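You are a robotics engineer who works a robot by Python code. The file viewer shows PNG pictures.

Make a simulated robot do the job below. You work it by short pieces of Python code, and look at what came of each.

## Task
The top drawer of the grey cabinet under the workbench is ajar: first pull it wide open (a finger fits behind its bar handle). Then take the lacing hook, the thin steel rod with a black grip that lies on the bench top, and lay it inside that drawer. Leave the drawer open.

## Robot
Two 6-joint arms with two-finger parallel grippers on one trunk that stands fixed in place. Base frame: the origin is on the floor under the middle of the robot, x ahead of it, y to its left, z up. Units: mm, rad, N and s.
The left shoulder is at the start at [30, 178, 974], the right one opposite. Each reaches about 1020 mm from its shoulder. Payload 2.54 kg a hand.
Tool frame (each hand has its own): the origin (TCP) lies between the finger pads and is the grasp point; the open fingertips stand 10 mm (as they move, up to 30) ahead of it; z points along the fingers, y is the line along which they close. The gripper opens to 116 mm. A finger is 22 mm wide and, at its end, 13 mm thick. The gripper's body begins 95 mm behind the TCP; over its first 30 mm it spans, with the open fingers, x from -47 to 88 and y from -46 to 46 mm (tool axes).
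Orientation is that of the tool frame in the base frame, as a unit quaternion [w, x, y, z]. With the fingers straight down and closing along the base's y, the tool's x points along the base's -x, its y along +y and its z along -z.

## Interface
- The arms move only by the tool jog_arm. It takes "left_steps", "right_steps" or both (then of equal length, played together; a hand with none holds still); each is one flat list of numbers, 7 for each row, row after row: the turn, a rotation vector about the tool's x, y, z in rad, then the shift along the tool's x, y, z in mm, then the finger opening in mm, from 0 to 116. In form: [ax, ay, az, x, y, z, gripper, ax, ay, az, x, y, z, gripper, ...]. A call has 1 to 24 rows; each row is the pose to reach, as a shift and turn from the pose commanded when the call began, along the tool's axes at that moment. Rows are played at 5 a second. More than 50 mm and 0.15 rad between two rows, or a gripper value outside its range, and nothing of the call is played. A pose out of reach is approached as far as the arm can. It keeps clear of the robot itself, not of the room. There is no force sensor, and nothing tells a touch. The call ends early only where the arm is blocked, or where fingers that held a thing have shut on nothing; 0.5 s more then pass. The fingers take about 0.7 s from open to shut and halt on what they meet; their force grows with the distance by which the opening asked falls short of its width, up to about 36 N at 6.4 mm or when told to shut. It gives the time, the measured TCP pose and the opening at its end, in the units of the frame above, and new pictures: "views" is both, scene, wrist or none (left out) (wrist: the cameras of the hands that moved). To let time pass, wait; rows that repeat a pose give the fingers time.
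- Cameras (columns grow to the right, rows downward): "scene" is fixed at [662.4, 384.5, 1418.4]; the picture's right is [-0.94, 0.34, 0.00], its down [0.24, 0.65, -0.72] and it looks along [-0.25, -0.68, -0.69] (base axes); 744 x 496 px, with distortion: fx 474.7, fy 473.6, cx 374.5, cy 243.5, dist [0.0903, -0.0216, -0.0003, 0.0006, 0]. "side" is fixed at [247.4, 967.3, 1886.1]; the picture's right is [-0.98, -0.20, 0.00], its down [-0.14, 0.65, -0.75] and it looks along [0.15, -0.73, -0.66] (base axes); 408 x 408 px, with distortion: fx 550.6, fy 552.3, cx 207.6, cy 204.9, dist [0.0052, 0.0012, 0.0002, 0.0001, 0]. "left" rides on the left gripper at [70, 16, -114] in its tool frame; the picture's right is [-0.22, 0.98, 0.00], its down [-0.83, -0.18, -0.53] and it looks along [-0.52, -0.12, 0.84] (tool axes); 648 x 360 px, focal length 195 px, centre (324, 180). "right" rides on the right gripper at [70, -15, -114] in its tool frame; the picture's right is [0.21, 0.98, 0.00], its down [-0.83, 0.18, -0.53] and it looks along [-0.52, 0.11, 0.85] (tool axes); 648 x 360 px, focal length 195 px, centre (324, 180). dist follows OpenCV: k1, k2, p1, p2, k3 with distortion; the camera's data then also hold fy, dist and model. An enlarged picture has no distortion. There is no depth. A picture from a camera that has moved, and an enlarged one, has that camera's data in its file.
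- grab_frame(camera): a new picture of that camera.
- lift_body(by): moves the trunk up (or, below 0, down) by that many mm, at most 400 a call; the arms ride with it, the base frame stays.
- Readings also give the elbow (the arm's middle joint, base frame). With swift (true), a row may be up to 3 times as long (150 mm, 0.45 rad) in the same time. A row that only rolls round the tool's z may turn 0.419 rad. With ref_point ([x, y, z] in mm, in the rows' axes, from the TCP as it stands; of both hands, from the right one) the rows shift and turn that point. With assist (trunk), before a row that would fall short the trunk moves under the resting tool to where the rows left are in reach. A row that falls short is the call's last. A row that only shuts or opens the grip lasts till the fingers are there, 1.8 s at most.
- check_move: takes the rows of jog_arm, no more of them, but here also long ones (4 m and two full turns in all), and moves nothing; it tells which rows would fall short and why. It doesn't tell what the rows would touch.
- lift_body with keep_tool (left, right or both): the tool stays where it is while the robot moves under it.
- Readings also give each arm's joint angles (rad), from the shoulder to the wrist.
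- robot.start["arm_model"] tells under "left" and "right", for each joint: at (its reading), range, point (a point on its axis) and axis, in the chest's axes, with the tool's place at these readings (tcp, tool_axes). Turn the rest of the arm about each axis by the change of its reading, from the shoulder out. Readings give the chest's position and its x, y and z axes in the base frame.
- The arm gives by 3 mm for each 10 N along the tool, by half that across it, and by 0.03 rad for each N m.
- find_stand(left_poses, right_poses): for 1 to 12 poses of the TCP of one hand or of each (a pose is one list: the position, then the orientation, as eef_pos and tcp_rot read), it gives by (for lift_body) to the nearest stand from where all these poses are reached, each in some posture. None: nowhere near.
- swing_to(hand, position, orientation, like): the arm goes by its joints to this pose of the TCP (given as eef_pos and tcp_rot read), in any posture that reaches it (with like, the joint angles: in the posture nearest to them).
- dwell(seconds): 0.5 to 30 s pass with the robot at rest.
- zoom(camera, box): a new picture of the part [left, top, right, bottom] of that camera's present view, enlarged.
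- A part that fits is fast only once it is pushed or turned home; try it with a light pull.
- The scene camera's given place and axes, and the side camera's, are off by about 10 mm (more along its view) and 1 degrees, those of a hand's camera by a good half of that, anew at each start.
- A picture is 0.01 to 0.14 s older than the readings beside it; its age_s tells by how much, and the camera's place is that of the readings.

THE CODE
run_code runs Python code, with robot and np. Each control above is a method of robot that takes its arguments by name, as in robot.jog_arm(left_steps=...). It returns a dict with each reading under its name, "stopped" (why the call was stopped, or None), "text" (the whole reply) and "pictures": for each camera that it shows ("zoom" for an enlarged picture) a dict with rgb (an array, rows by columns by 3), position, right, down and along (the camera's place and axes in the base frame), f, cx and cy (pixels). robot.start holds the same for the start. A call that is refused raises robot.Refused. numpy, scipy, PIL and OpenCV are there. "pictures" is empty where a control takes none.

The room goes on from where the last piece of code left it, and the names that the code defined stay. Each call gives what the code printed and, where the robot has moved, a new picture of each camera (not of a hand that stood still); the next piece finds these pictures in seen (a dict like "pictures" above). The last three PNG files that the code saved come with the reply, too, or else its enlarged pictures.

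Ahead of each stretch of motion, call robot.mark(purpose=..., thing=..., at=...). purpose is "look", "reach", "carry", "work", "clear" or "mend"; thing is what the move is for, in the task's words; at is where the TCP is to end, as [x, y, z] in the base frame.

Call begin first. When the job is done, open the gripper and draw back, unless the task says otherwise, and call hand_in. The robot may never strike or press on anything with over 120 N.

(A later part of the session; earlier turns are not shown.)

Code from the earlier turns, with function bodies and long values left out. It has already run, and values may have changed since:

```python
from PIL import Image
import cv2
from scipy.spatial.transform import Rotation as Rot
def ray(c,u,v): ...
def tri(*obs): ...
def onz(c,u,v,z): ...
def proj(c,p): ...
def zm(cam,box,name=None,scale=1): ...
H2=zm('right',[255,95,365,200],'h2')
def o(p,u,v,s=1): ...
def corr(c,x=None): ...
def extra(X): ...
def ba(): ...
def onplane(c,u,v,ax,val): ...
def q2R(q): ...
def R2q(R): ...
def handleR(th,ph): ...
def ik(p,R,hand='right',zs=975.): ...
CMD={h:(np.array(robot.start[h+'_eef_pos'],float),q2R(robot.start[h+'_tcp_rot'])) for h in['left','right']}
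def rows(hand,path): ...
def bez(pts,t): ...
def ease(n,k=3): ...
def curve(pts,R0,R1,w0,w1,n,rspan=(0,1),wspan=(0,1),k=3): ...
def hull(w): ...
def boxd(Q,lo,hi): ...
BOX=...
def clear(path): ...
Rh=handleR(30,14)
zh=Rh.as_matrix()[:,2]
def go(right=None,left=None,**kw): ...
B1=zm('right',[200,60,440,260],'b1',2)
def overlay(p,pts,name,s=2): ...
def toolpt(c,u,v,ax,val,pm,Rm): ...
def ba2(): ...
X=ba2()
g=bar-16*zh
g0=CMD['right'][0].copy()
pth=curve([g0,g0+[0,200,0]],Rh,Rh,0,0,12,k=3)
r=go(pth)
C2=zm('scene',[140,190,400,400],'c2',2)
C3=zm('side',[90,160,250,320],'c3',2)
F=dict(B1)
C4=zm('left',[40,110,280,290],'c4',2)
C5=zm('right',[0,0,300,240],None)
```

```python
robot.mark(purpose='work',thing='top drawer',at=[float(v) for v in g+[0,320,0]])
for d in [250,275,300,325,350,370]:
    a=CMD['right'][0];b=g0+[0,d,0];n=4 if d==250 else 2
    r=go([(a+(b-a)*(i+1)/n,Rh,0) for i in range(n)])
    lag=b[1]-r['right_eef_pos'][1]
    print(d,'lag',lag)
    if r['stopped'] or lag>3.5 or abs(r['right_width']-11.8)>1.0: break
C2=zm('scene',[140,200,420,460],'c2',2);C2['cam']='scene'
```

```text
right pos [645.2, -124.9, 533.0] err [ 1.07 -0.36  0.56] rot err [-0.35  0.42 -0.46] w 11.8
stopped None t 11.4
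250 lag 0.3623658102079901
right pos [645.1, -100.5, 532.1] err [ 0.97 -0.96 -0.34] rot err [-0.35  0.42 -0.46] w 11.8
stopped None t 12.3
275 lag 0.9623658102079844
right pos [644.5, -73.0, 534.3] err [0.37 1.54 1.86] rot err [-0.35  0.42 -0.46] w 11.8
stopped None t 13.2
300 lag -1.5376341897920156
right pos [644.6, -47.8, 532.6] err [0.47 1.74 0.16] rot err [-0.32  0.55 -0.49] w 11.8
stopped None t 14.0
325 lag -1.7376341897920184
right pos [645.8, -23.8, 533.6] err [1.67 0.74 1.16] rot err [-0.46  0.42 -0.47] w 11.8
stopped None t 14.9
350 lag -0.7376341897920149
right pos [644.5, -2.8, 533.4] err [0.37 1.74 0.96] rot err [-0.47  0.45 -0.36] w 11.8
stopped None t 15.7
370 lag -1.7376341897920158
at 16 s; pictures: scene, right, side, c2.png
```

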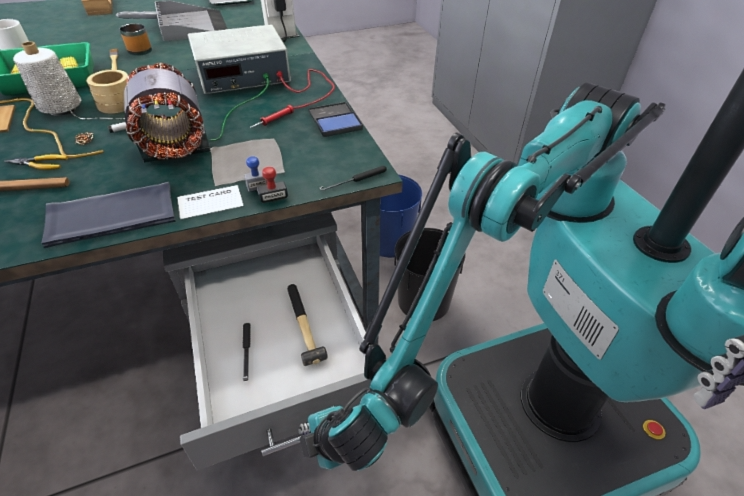

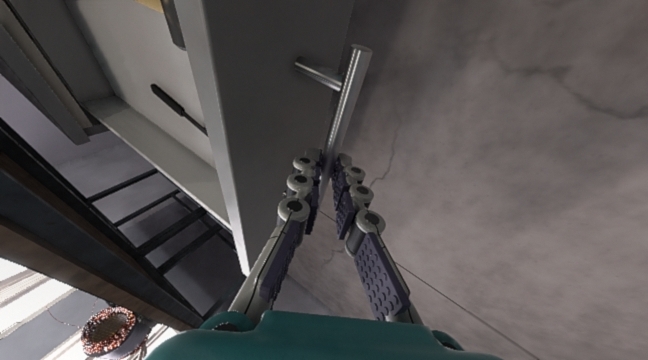

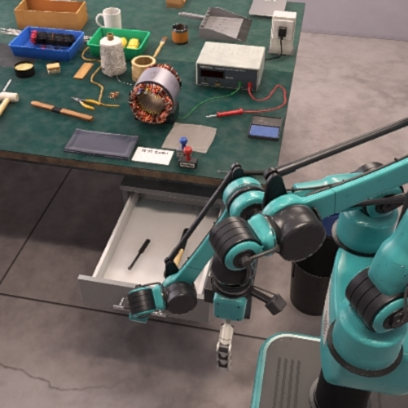

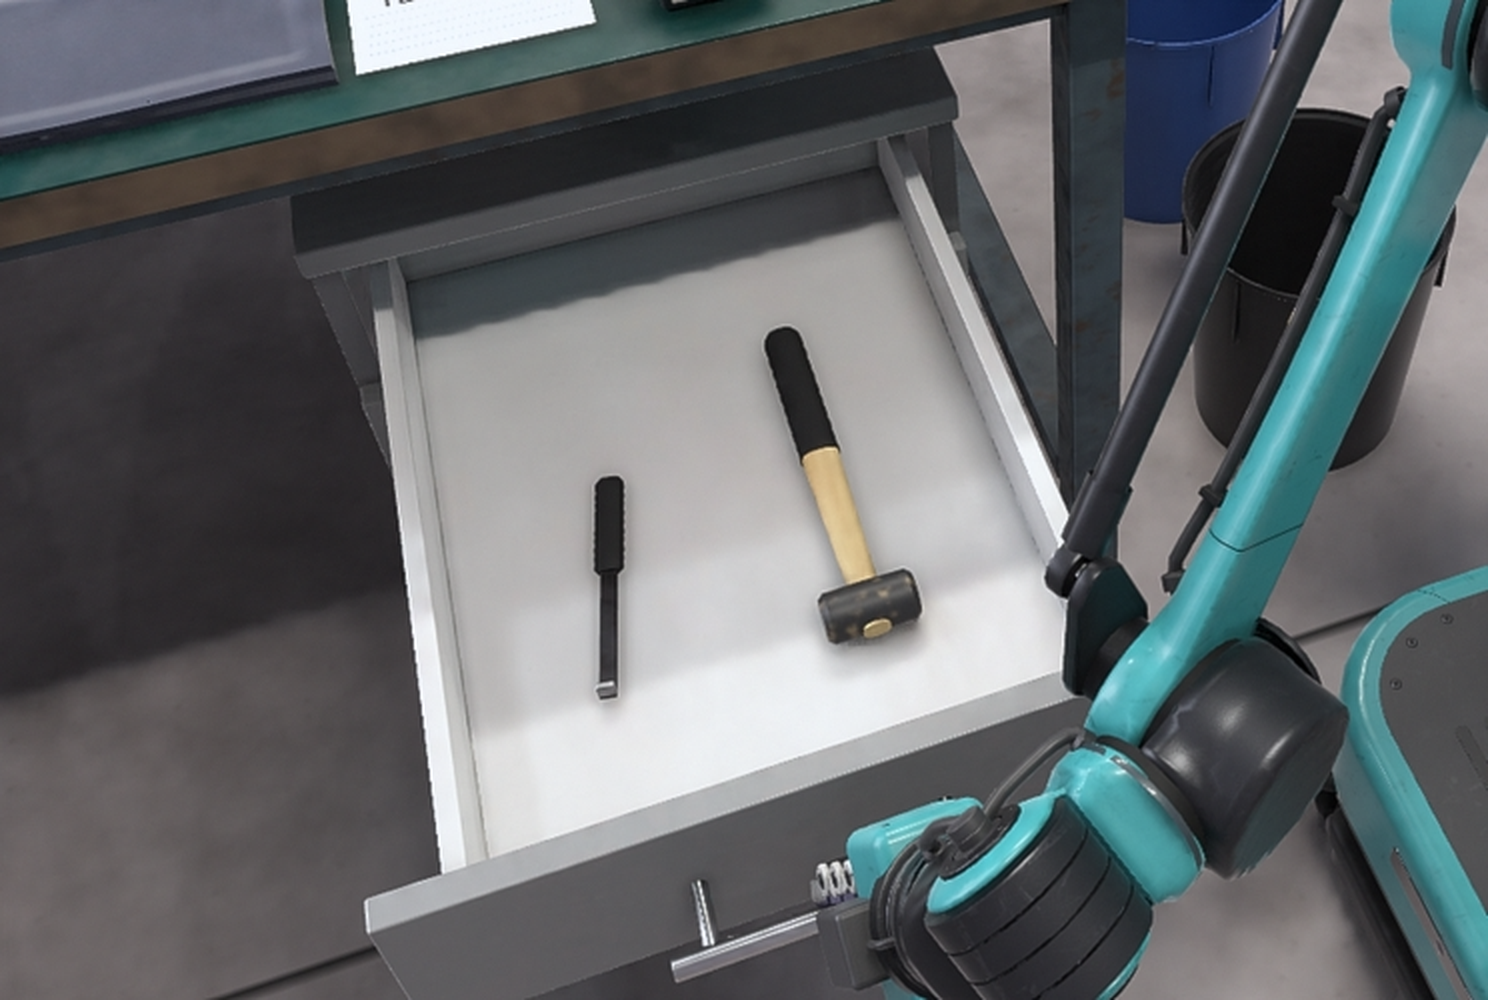

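```python
for n,uv,z in[('hammer head FL',(832,645),500),('hammer head FR',(921,618),500),('hammer end',(782,328),505),('tool tip',(607,698),492),('tool end',(609,478),497),('back L',(408,282),491),('back R',(880,166),491),('front inner top',(365,900),575)]:
    print(n,onplane(corr(C2),uv[0]/2,uv[1]/2,2,z))
def downR(yaw): return Rot.from_euler('z',yaw)*q2R([0,0,1,0])
ax=X['hr']-X['he'];yaw=np.arctan2(ax[1],ax[0]);Rk=downR(yaw)
gk=X['hj']*0.55+X['he']*0.45
print(np.degrees(yaw),gk)
a=CMD['right'][0];prek=np.array([gk[0],gk[1],845.])
pth=curve([a,a-150*zh,a-150*zh+[0,0,60],[470,-230,900],prek+[5,8,100],prek],Rh,Rk,30,40,20,rspan=(0.1,.85),wspan=(.2,.25))
BOX['drawer']=([440,-900,40],[857,-49,577])
print(clear(pth[3:]))
for p,R,w in pth: print(p,round(w),ik(p,R)[0],Rh.inv().apply(p-a))
print(robot.check_move(right_steps=rows('right',pth))['text'])
```

```text
hammer head FL [ 615.36 -172.46  500.  ]
hammer head FR [ 563.44 -171.88  500.  ]
hammer end [ 587.21 -409.    505.  ]
tool tip [ 740.15 -188.33  492.  ]
tool end [ 713.42 -334.2   497.  ]
back L [ 813.28 -549.38  491.  ]
back R [ 483.64 -548.48  491.  ]
front inner top [856.95 -69.33 575.  ]
10.608475866054427 [ 368.51 -442.41  769.81]
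{'bench': 35, 'stamps': 131, 'leg': 84, 'drawer': 56}
[642.02  -0.32 539.84] 30 [0.49 1.44 2.57] [-0.02 -0.05 -8.77]
[636.47  10.31 559.91] 30 [0.51 1.39 2.56] [ -0.12  -0.88 -32.13]
[627.02  23.64 594.14] 30 [0.54 1.3  2.54] [  0.27  -6.44 -69.65]
[614.01  27.05 635.59] 30 [0.54 1.17 2.52] [   3.79  -24.22 -109.28]
[598.71  14.66 674.52] 32 [0.52 1.04 2.52] [  11.98  -54.41 -139.69]
[582.44  -8.17 708.12] 40 [0.48 0.9  2.52] [  23.49  -90.98 -160.78]
[565.86 -36.41 737.21] 40 [0.43 0.78 2.51] [  36.9  -129.99 -175.53]
[549.11 -67.65 762.98] 40 [0.37 0.66 2.5 ] [  51.53 -169.93 -186.09]
[ 532.23 -100.77  786.2 ] 40 [0.3  0.55 2.47] [  67.05 -210.22 -193.62]
[ 515.19 -135.2   807.31] 40 [0.22 0.45 2.44] [  83.33 -250.59 -198.77]
[ 497.98 -170.64  826.51] 40 [0.12 0.36 2.4 ] [ 100.29 -290.88 -201.87]
[ 480.57 -206.93  843.87] 40 [0.02 0.28 2.35] [ 117.93 -330.99 -203.06]
[ 462.94 -243.99  859.28] 40 [-0.09  0.22  2.3 ] [ 136.29 -370.79 -202.3 ]
[ 445.05 -281.76  872.46] 40 [-0.2   0.17  2.26] [ 155.46 -410.09 -199.38]
[ 426.86 -320.27  882.8 ] 40 [-0.33  0.15  2.22] [ 175.6  -448.61 -193.79]
[ 408.33 -359.48  889.  ] 40 [-0.45  0.15  2.19] [ 197.03 -485.67 -184.45]
[ 389.6  -398.98  887.79] 40 [-0.55  0.16  2.2 ] [ 220.23 -519.27 -168.81]
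[ 374.67 -430.13  873.19] 40 [-0.63  0.2   2.24] [ 241.55 -538.95 -145.04]
[ 369.26 -441.03  853.62] 40 [-0.66  0.25  2.31] [ 252.21 -538.6  -124.61]
[ 368.51 -442.41  845.  ] 40 [-0.66  0.27  2.34] [ 254.92 -535.48 -116.89]
every row is in reach
at 16 s; pictures: scene, side
```

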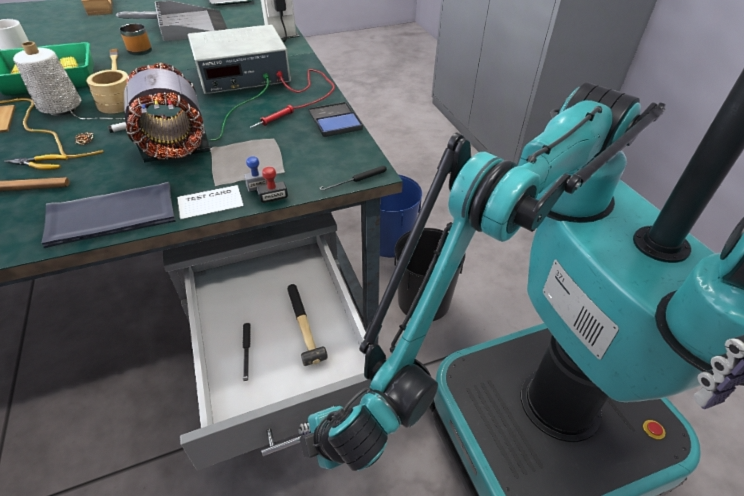

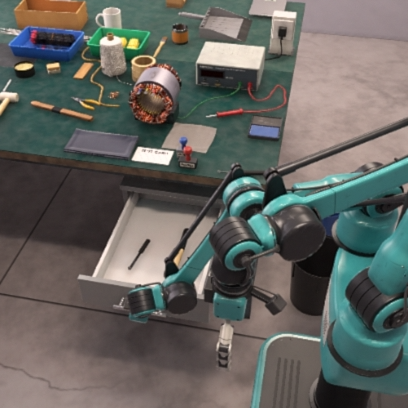

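```python
robot.mark(purpose='clear',thing='bar handle of the top drawer',at=[float(v) for v in a])
r=go([(a,Rh,30)])
if r['right_width']>24:
    robot.mark(purpose='reach',thing='lacing hook',at=[float(gk[0]),float(gk[1]),794.])
    r=go(pth)
    E1=zm('right',[200,50,450,250],'e1',2);E1['cam']='right'
    E2=zm('scene',[300,110,420,210],'e2',2);E2['cam']='scene'
    E3=zm('side',[205,120,285,200],'e3',2);E3['cam']='side'
    pm2,Rm2=np.array(r['right_eef_pos']),q2R(r['right_tcp_rot'])
```

```text
right pos [642.7, -2.1, 534.3] err [-1.43  2.44  1.86] rot err [-0.27 -0.12  0.17] w 30.2
stopped None t 16.7
right pos [370.6, -438.7, 846.7] err [2.09 3.71 1.7 ] rot err [ 0.   -0.   -0.17] w 39.9
stopped None t 22.1
at 22 s; pictures: scene, right, side, e1.png, e2.png, e3.png
```

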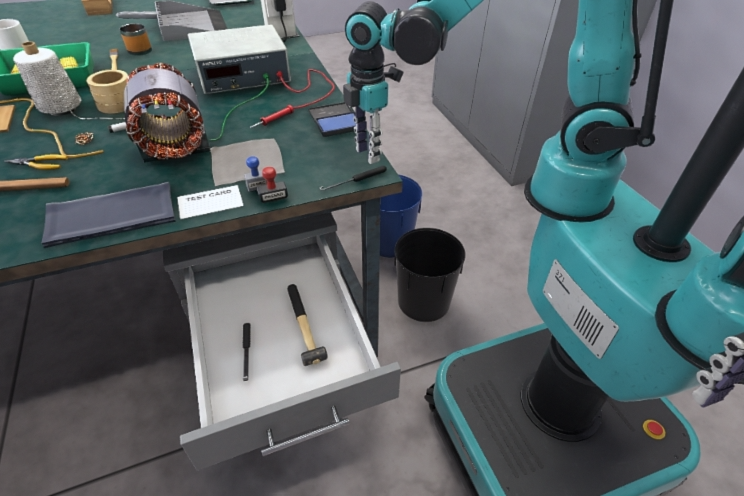

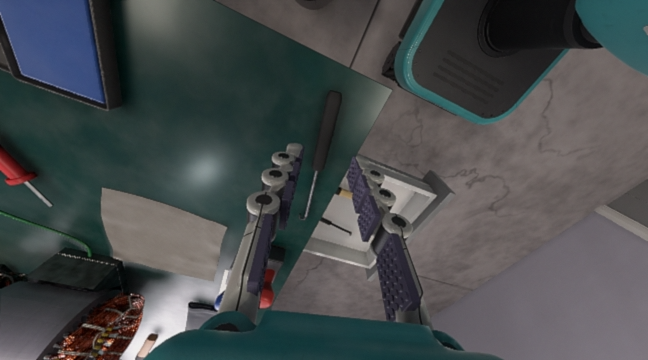

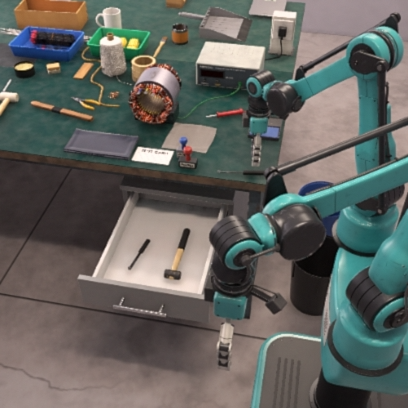

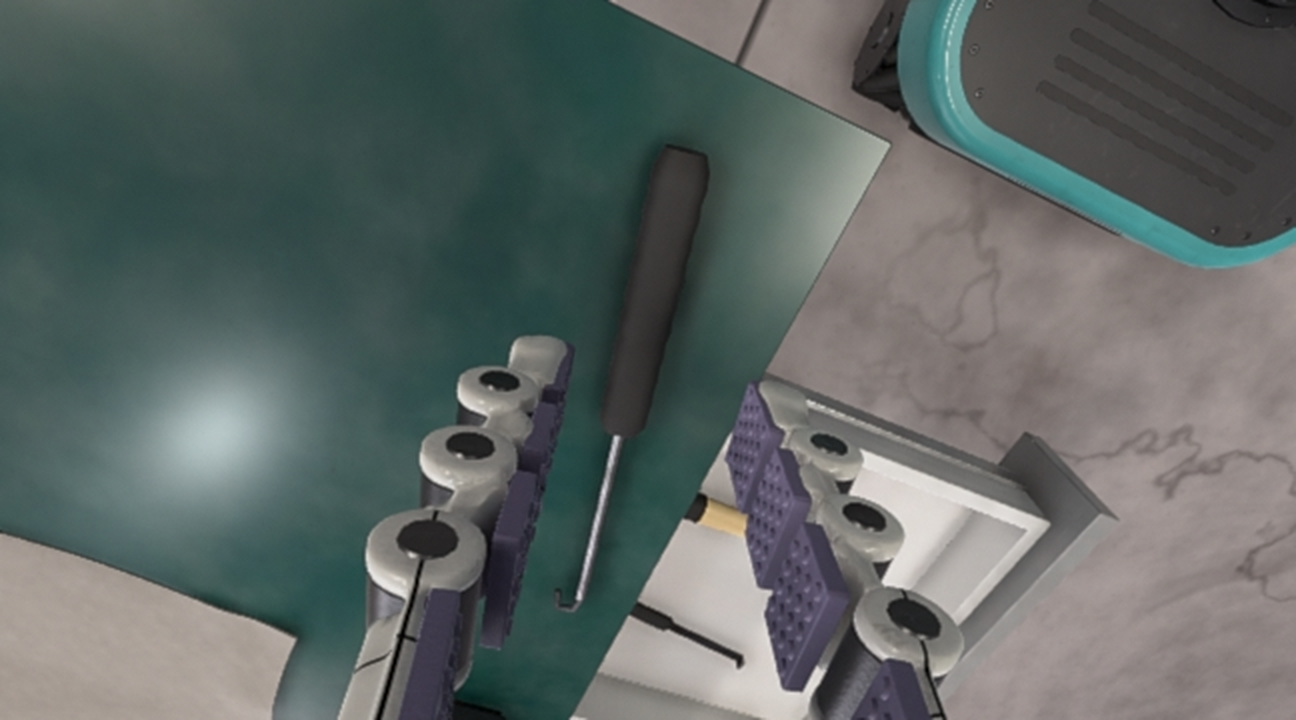

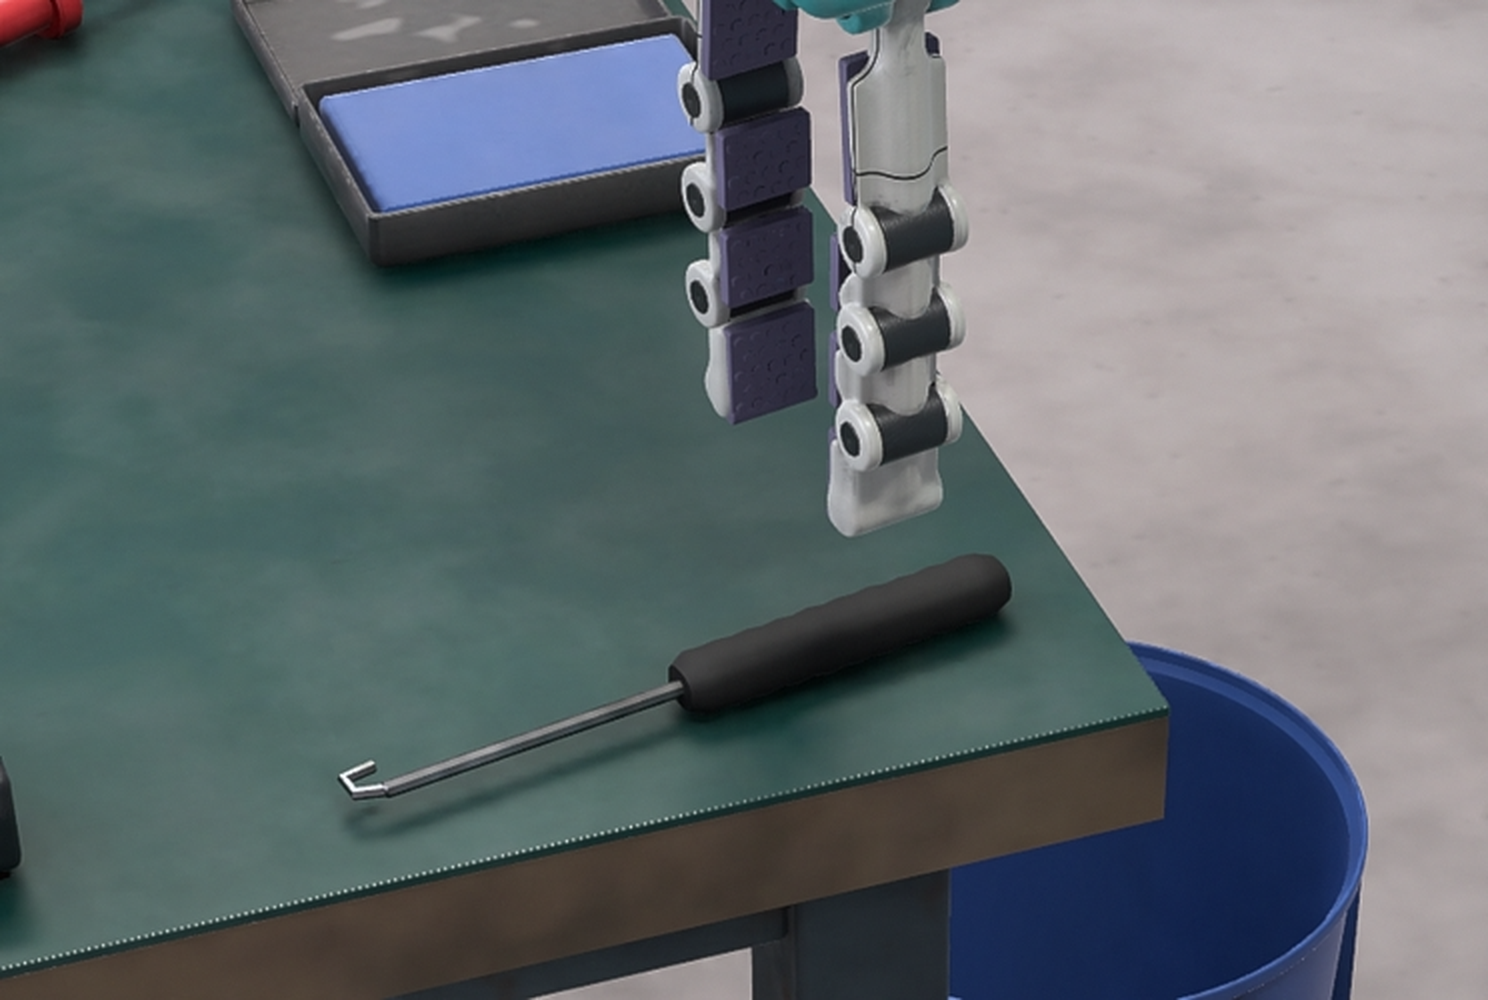

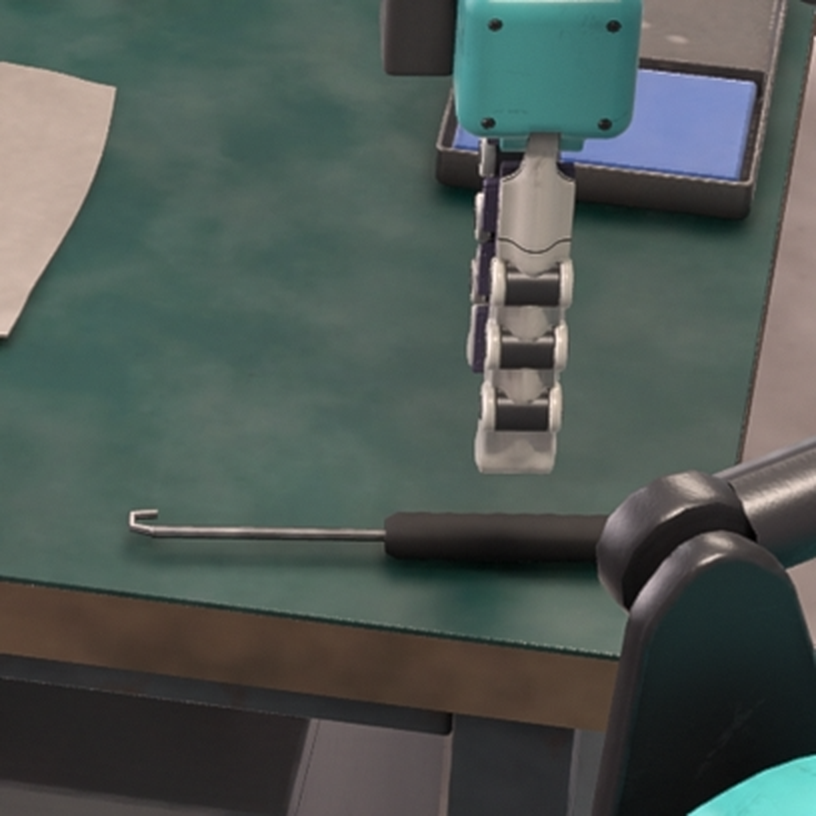

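```python
c1,c2,c3=corr(E1),corr(E2),corr(E3)
T=lambda q:Rm2.inv().apply(q-pm2)
for n,ob in {'corner':[(c1,891/2,144/2),(c2,1168/2,708/2)],'rod end':[(c1,580/2,599/2),(c2,387/2,790/2),(c3,152/2,531/2)],'junction':[(c1,620/2,433/2),(c2,680/2,688/2),(c3,386/2,535/2)],'grip end':[(c1,686/2,150/2),(c2,1004/2,577/2)],'pad tip':[(c1,574/2,345/2),(c2,817/2,397/2)]}.items():
    q,e=tri(*ob);print(n,q,e,T(q))
print('corner by hand cam only',tri((c1,891/2,144/2),(corr(H2),418,38)))
print('tip',toolpt(E1,574/2,345/2,0,11,pm2,Rm2),toolpt(E1,751/2,383/2,0,11,pm2,Rm2),toolpt(E2,817/2,397/2,1,-20,pm2,Rm2),toolpt(E2,734/2,424/2,1,-20,pm2,Rm2))
print('grip dia',np.linalg.norm(onplane(c1,629/2,280/2,2,770)-onplane(c1,681/2,292/2,2,770)))
```

```text
corner [ 301.09 -399.03  762.07] [0.21 0.21] [61.17 51.61 84.63]
rod end [ 479.34 -421.18  769.74] [0.1  0.19 0.15] [-110.12   -2.48   76.96]
junction [ 406.33 -434.1   770.15] [0.47 0.1  0.56] [-35.98  -1.96  76.55]
grip end [ 322.27 -449.31  770.34] [0.69 0.69] [49.45 -1.67 76.36]
pad tip [ 362.99 -461.33  820.94] [0.26 0.26] [ 11.59 -20.88  25.76]
corner by hand cam only (array([ 300.8 , -400.24,  764.08]), array([0.63, 0.63]))
tip [ 11.   -20.74  27.64] [11.   20.23 26.58] [ 10.79 -20.    24.9 ] [-10.69 -20.    24.89]
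grip dia 15.176154953429691
at 22 s; pictures: none, as the robot has not moved
```

```python
gt=np.array([370.,-440.8,793.]);off=np.array([2.,3.2,1.8])
robot.mark(purpose='reach',thing='lacing hook',at=[float(v) for v in gt])
a=CMD['right'][0]
r=go(curve([a,gt-off+[0,0,25],gt-off],Rk,Rk,40,40,5,k=2.5))
e=np.array(r['right_eef_pos'])-gt;print(e)
if not r['stopped'] and abs(e[2])<1.8 and abs(e[1])<3:
    r=go([(CMD['right'][0],Rk,0)])
G1=zm('right',[220,60,440,260],'g1',2);G1['cam']='right'
G2=zm('scene',[305,135,410,210],'g2',2);G2['cam']='scene'
pm3,Rm3=np.array(r['right_eef_pos']),q2R(r['right_tcp_rot'])
```

```text
right pos [367.8, -443.0, 793.3] err [-0.2  1.   2.1] rot err [ 0.    0.   -0.17] w 39.9
stopped None t 23.4
[-2.2 -2.2  0.3]
right pos [367.5, -442.9, 792.9] err [-0.5  1.1  1.7] rot err [ 0.    0.   -0.17] w 16.1
stopped None t 24.1
at 24 s; pictures: scene, right, side, g1.png, g2.png
```

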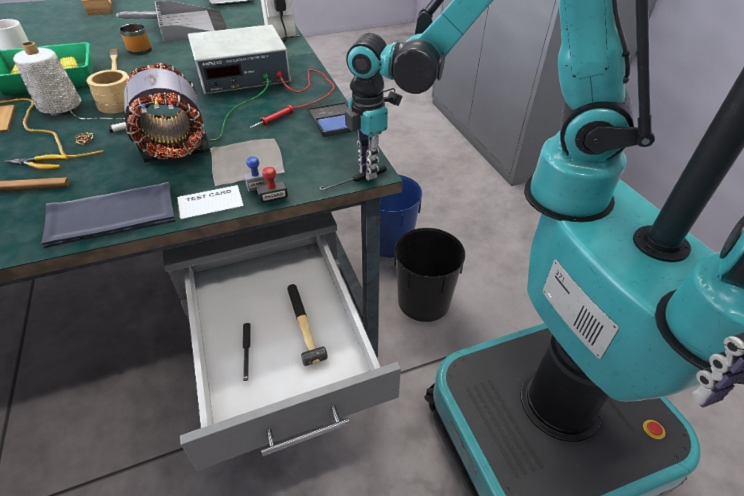

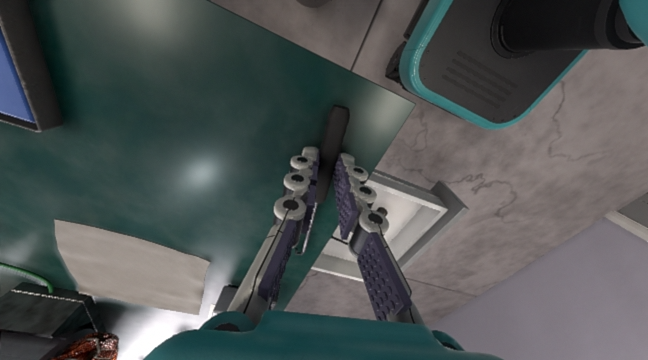

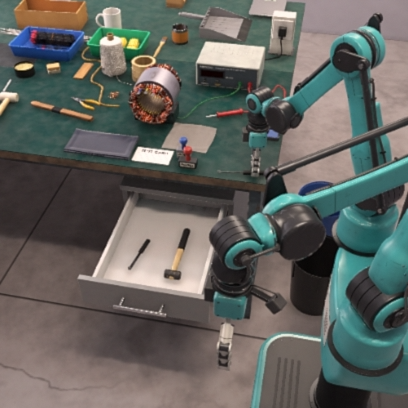

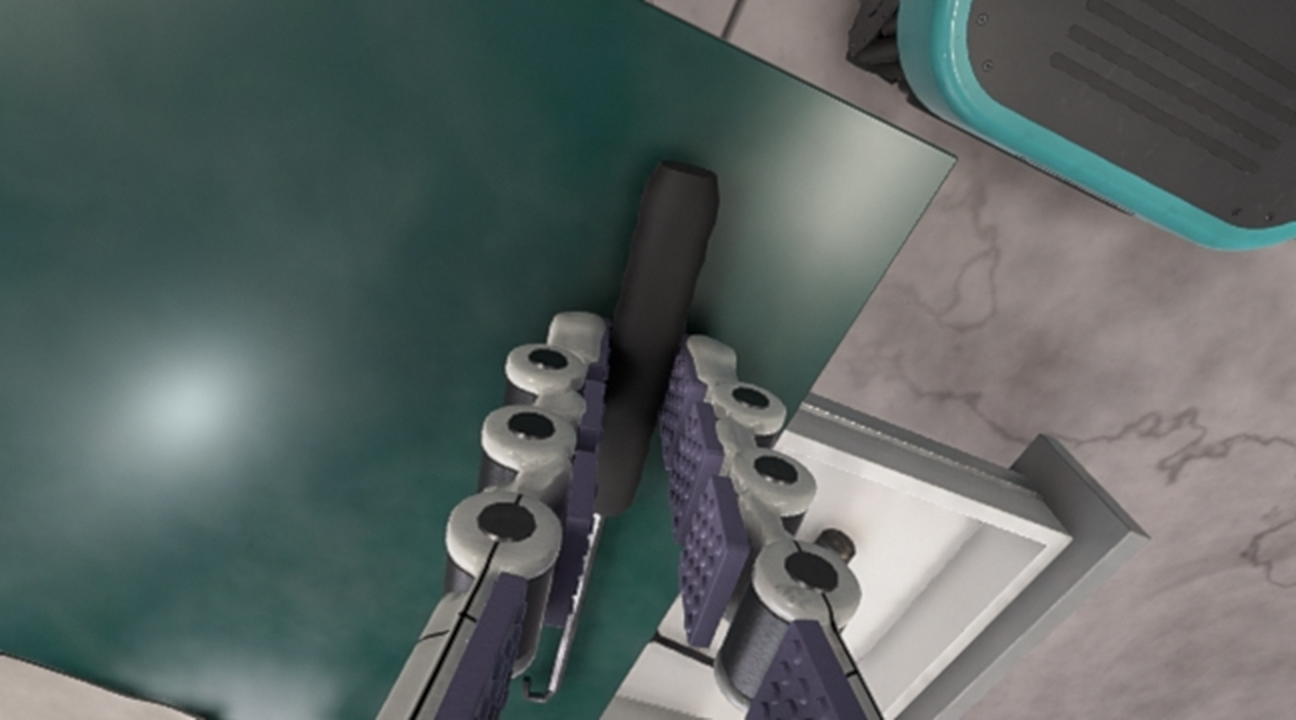

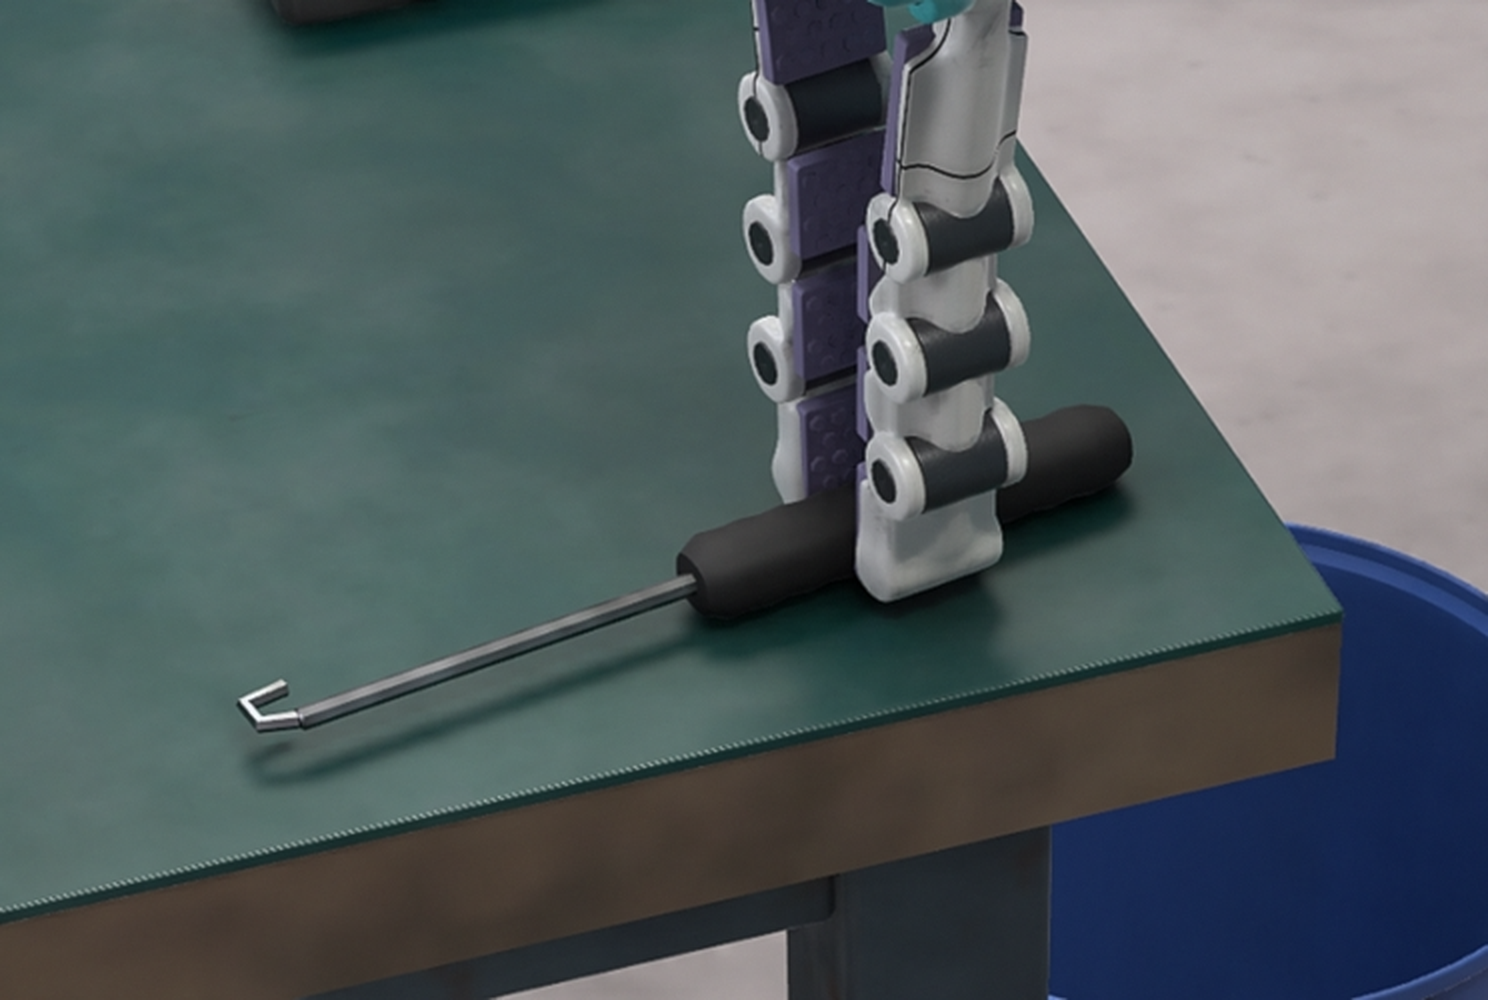

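```python
Rp=downR(0.0);a=CMD['right'][0];hov=np.array([640.,-142.,566.])
pth=curve([a,a+[0,0,120],[420,-240,870],hov+[0,0,220],hov],Rk,Rp,0,0,18,rspan=(.2,.8))
hull0=hull
def hull(w): return np.vstack([hull0(16),[[x,0,30] for x in(-125,-90,-50,48)]])
BOX['bench']=([301,-1200,730],[2000,-399,763]);BOX['drawer']=([440,-82,460],[858,-49,577]);BOX['sideR']=([465,-500,460],[485,-60,570]);BOX['sideL']=([813,-500,460],[832,-60,570])
cl=clear(pth[2:]);print(cl)
for p,R,w in pth: print(p,ik(p,R)[0])
ck=robot.check_move(right_steps=rows('right',pth+[(hov-[0,0,48],Rp,0)]))['text'];print(ck)
if min(cl.values())>20 and 'every row' in ck:
    robot.mark(purpose='carry',thing='lacing hook',at=[640,-140,522])
    r=go(pth)
    K1=zm('right',[150,40,500,290],'k1',2);K1['cam']='right'
    K2=zm('scene',[200,290,400,440],'k2',2);K2['cam']='scene'
    K3=zm('side',[105,220,205,320],'k3',2);K3['cam']='side'
    pm4,Rm4=np.array(r['right_eef_pos']),q2R(r['right_tcp_rot'])
```

```text
{'bench': 52, 'stamps': 65, 'leg': 84, 'drawer': 27, 'sideR': 102, 'sideL': 48}
[ 368.1  -443.64  799.2 ] [-0.66  0.38  2.49]
[ 369.62 -438.6   819.81] [-0.65  0.32  2.42]
[ 377.69 -417.22  845.25] [-0.6   0.25  2.34]
[ 394.08 -383.2   857.73] [-0.51  0.21  2.3 ]
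[ 414.41 -348.79  858.55] [-0.42  0.22  2.3 ]
[ 437.   -316.3   852.52] [-0.33  0.25  2.31]
[ 461.06 -286.18  841.7 ] [-0.24  0.31  2.33]
[ 486.05 -258.55  827.01] [-0.17  0.38  2.36]
[ 511.46 -233.48  808.86] [-0.11  0.47  2.38]
[ 536.74 -211.08  787.35] [-0.06  0.56  2.41]
[ 561.25 -191.51  762.45] [-0.02  0.66  2.43]
[ 584.16 -174.97  734.08] [0.01 0.77 2.45]
[ 604.48 -161.7   702.24] [0.03 0.87 2.47]
[ 621.04 -151.87  667.15] [0.05 0.98 2.49]
[ 632.79 -145.53  629.42] [0.05 1.09 2.52]
[ 638.5  -142.7   595.32] [0.06 1.18 2.55]
[ 639.89 -142.05  574.01] [0.06 1.23 2.57]
[ 640. -142.  566.] [0.06 1.25 2.57]
every row is in reach
right pos [638.1, -139.4, 567.7] err [-1.9  2.6  1.7] rot err [-0.23 -0.11  0.11] w 16.1
stopped None t 28.4
at 28 s; pictures: scene, right, side, k1.png, k2.png, k3.png
```

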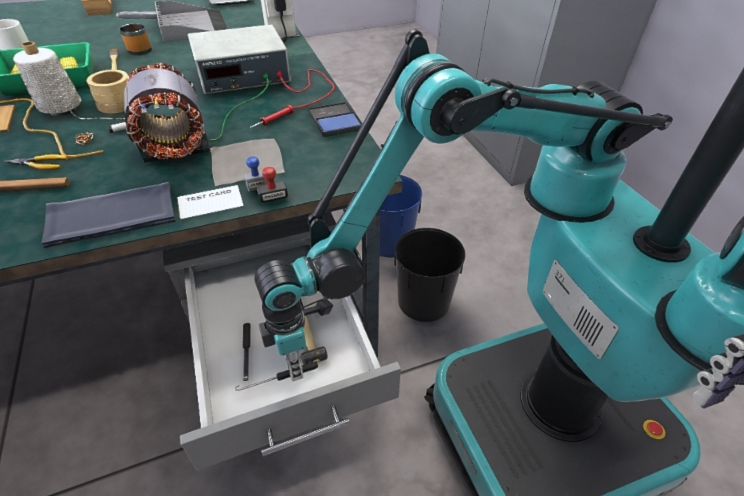

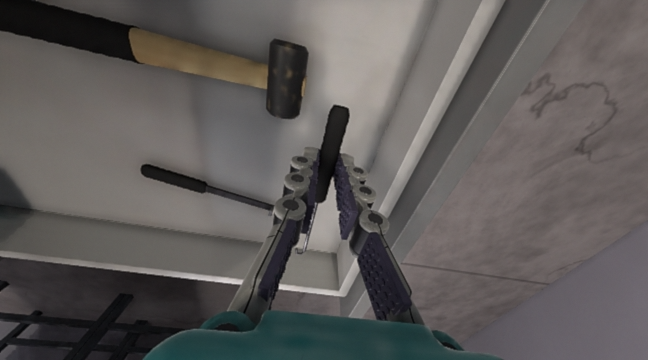

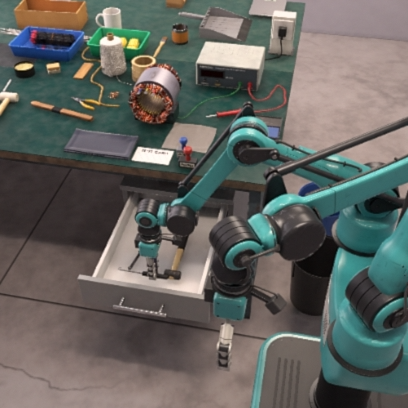

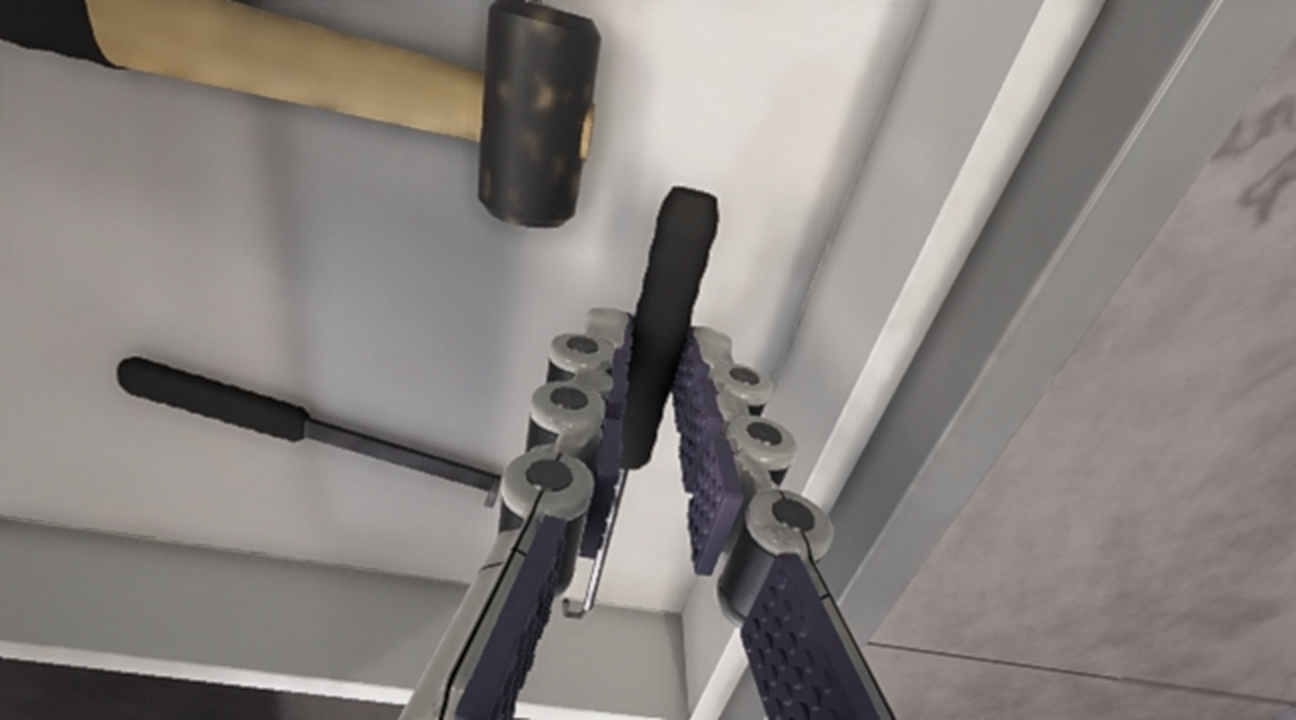

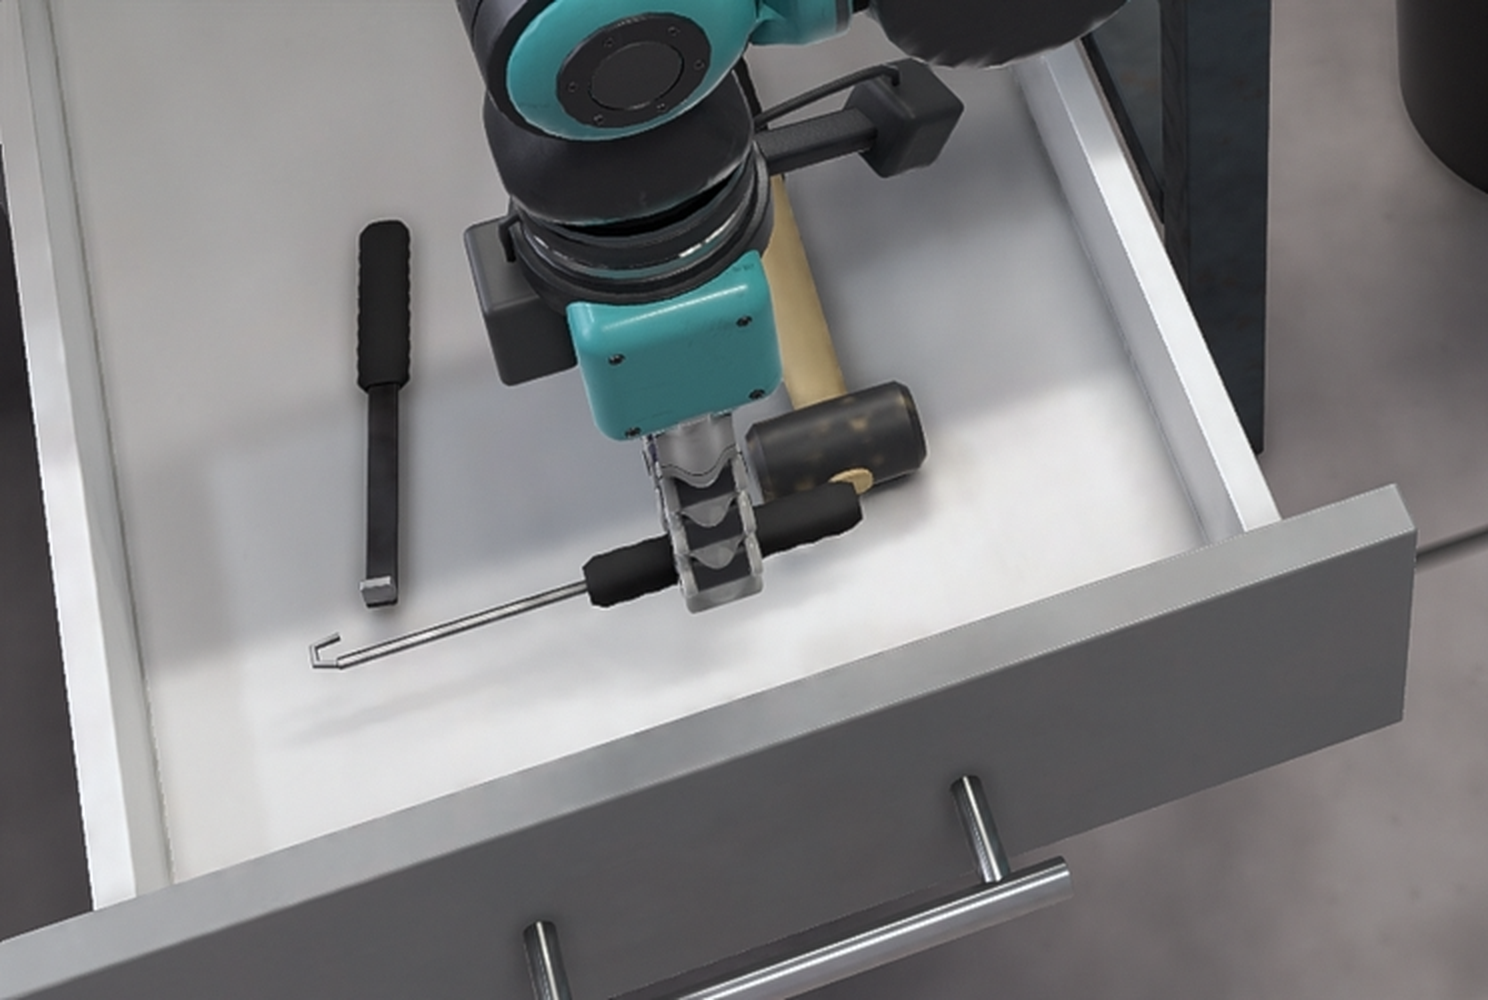

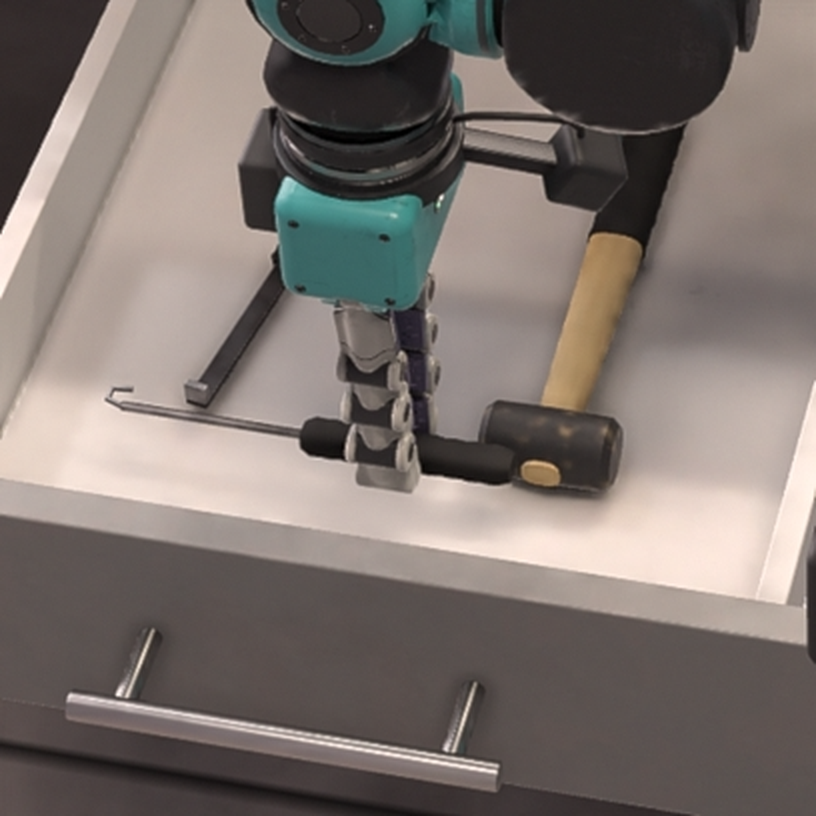

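```python
c1,c2,c3=corr(K1),corr(K2),corr(K3)
T=lambda q:Rm4.inv().apply(q-pm4)
for n,ob in {'hammer eye':[(c1,590/2,131/2),(c2,852/2,481/2),(c3,540/2,474/2)],'tool neck':[(c1,305/2,427/2),(c2,383/2,391/2)],'tool end':[(c1,118/2,374/2),(c2,384/2,222/2)],'rod end':[(c1,587/2,607/2),(c2,340/2,662/2),(c3,124/2,406/2)],'grip end':[(c1,694/2,192/2),(c2,859/2,502/2),(c3,511/2,466/2)]}.items():
    q,e=tri(*ob);print(n,q,e,T(q))
# floor/left wall edge: plane from scene, rays from hand camera
o2,d1=ray(c2,172/2,880/2);_,d2=ray(c2,55/2,60/2);n=np.cross(d1,d2)
for uv in[(0,517),(460,581),(681,613)]:
    o1,d=ray(c1,uv[0]/2,uv[1]/2);print('floor edge',o1+d*((o2-o1)@n)/(d@n))
print('front floor edge',onplane(c1,926/2,0,2,491),onplane(c1,795/2,340/2,2,491))
```

```text
hammer eye [ 589.17 -168.32  509.13] [0.65 1.17 0.94] [ 49.11 -28.59  58.58]
tool neck [ 725.31 -264.29  498.57] [0.41 0.41] [ -86.82 -124.79   69.81]
tool end [ 712.96 -330.35  501.87] [0.38 0.38] [ -74.34 -190.84   66.74]
rod end [ 750.55 -138.92  545.51] [0.41 0.16 0.56] [-112.4     0.34   22.41]
grip end [ 592.24 -139.06  544.9 ] [0.58 1.04 0.51] [45.91  0.53 22.71]
floor edge [ 814.22 -411.33  494.74]
floor edge [ 813.99 -199.48  492.82]
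floor edge [813.73 -81.97 492.67]
front floor edge [537.79 -82.18 491.  ] [647.03 -80.   491.  ]
at 28 s; pictures: none, as the robot has not moved
```

```python
a=CMD['right'][0];b=np.array([642.,-138.,521.3])
robot.mark(purpose='carry',thing='lacing hook',at=[640,-136,523])
r=go(curve([a,b],Rp,Rp,0,0,5,k=2.5))
M1=zm('right',[200,60,460,270],'m1',2);M1['cam']='right'
M2=zm('scene',[225,335,345,425],'m2',2);M2['cam']='scene'
```

```text
right pos [641.8, -136.4, 523.8] err [-0.2  1.6  2.5] rot err [-0.23 -0.11  0.11] w 16.1
stopped None t 30.6
at 31 s; pictures: scene, right, side, m1.png, m2.png
```

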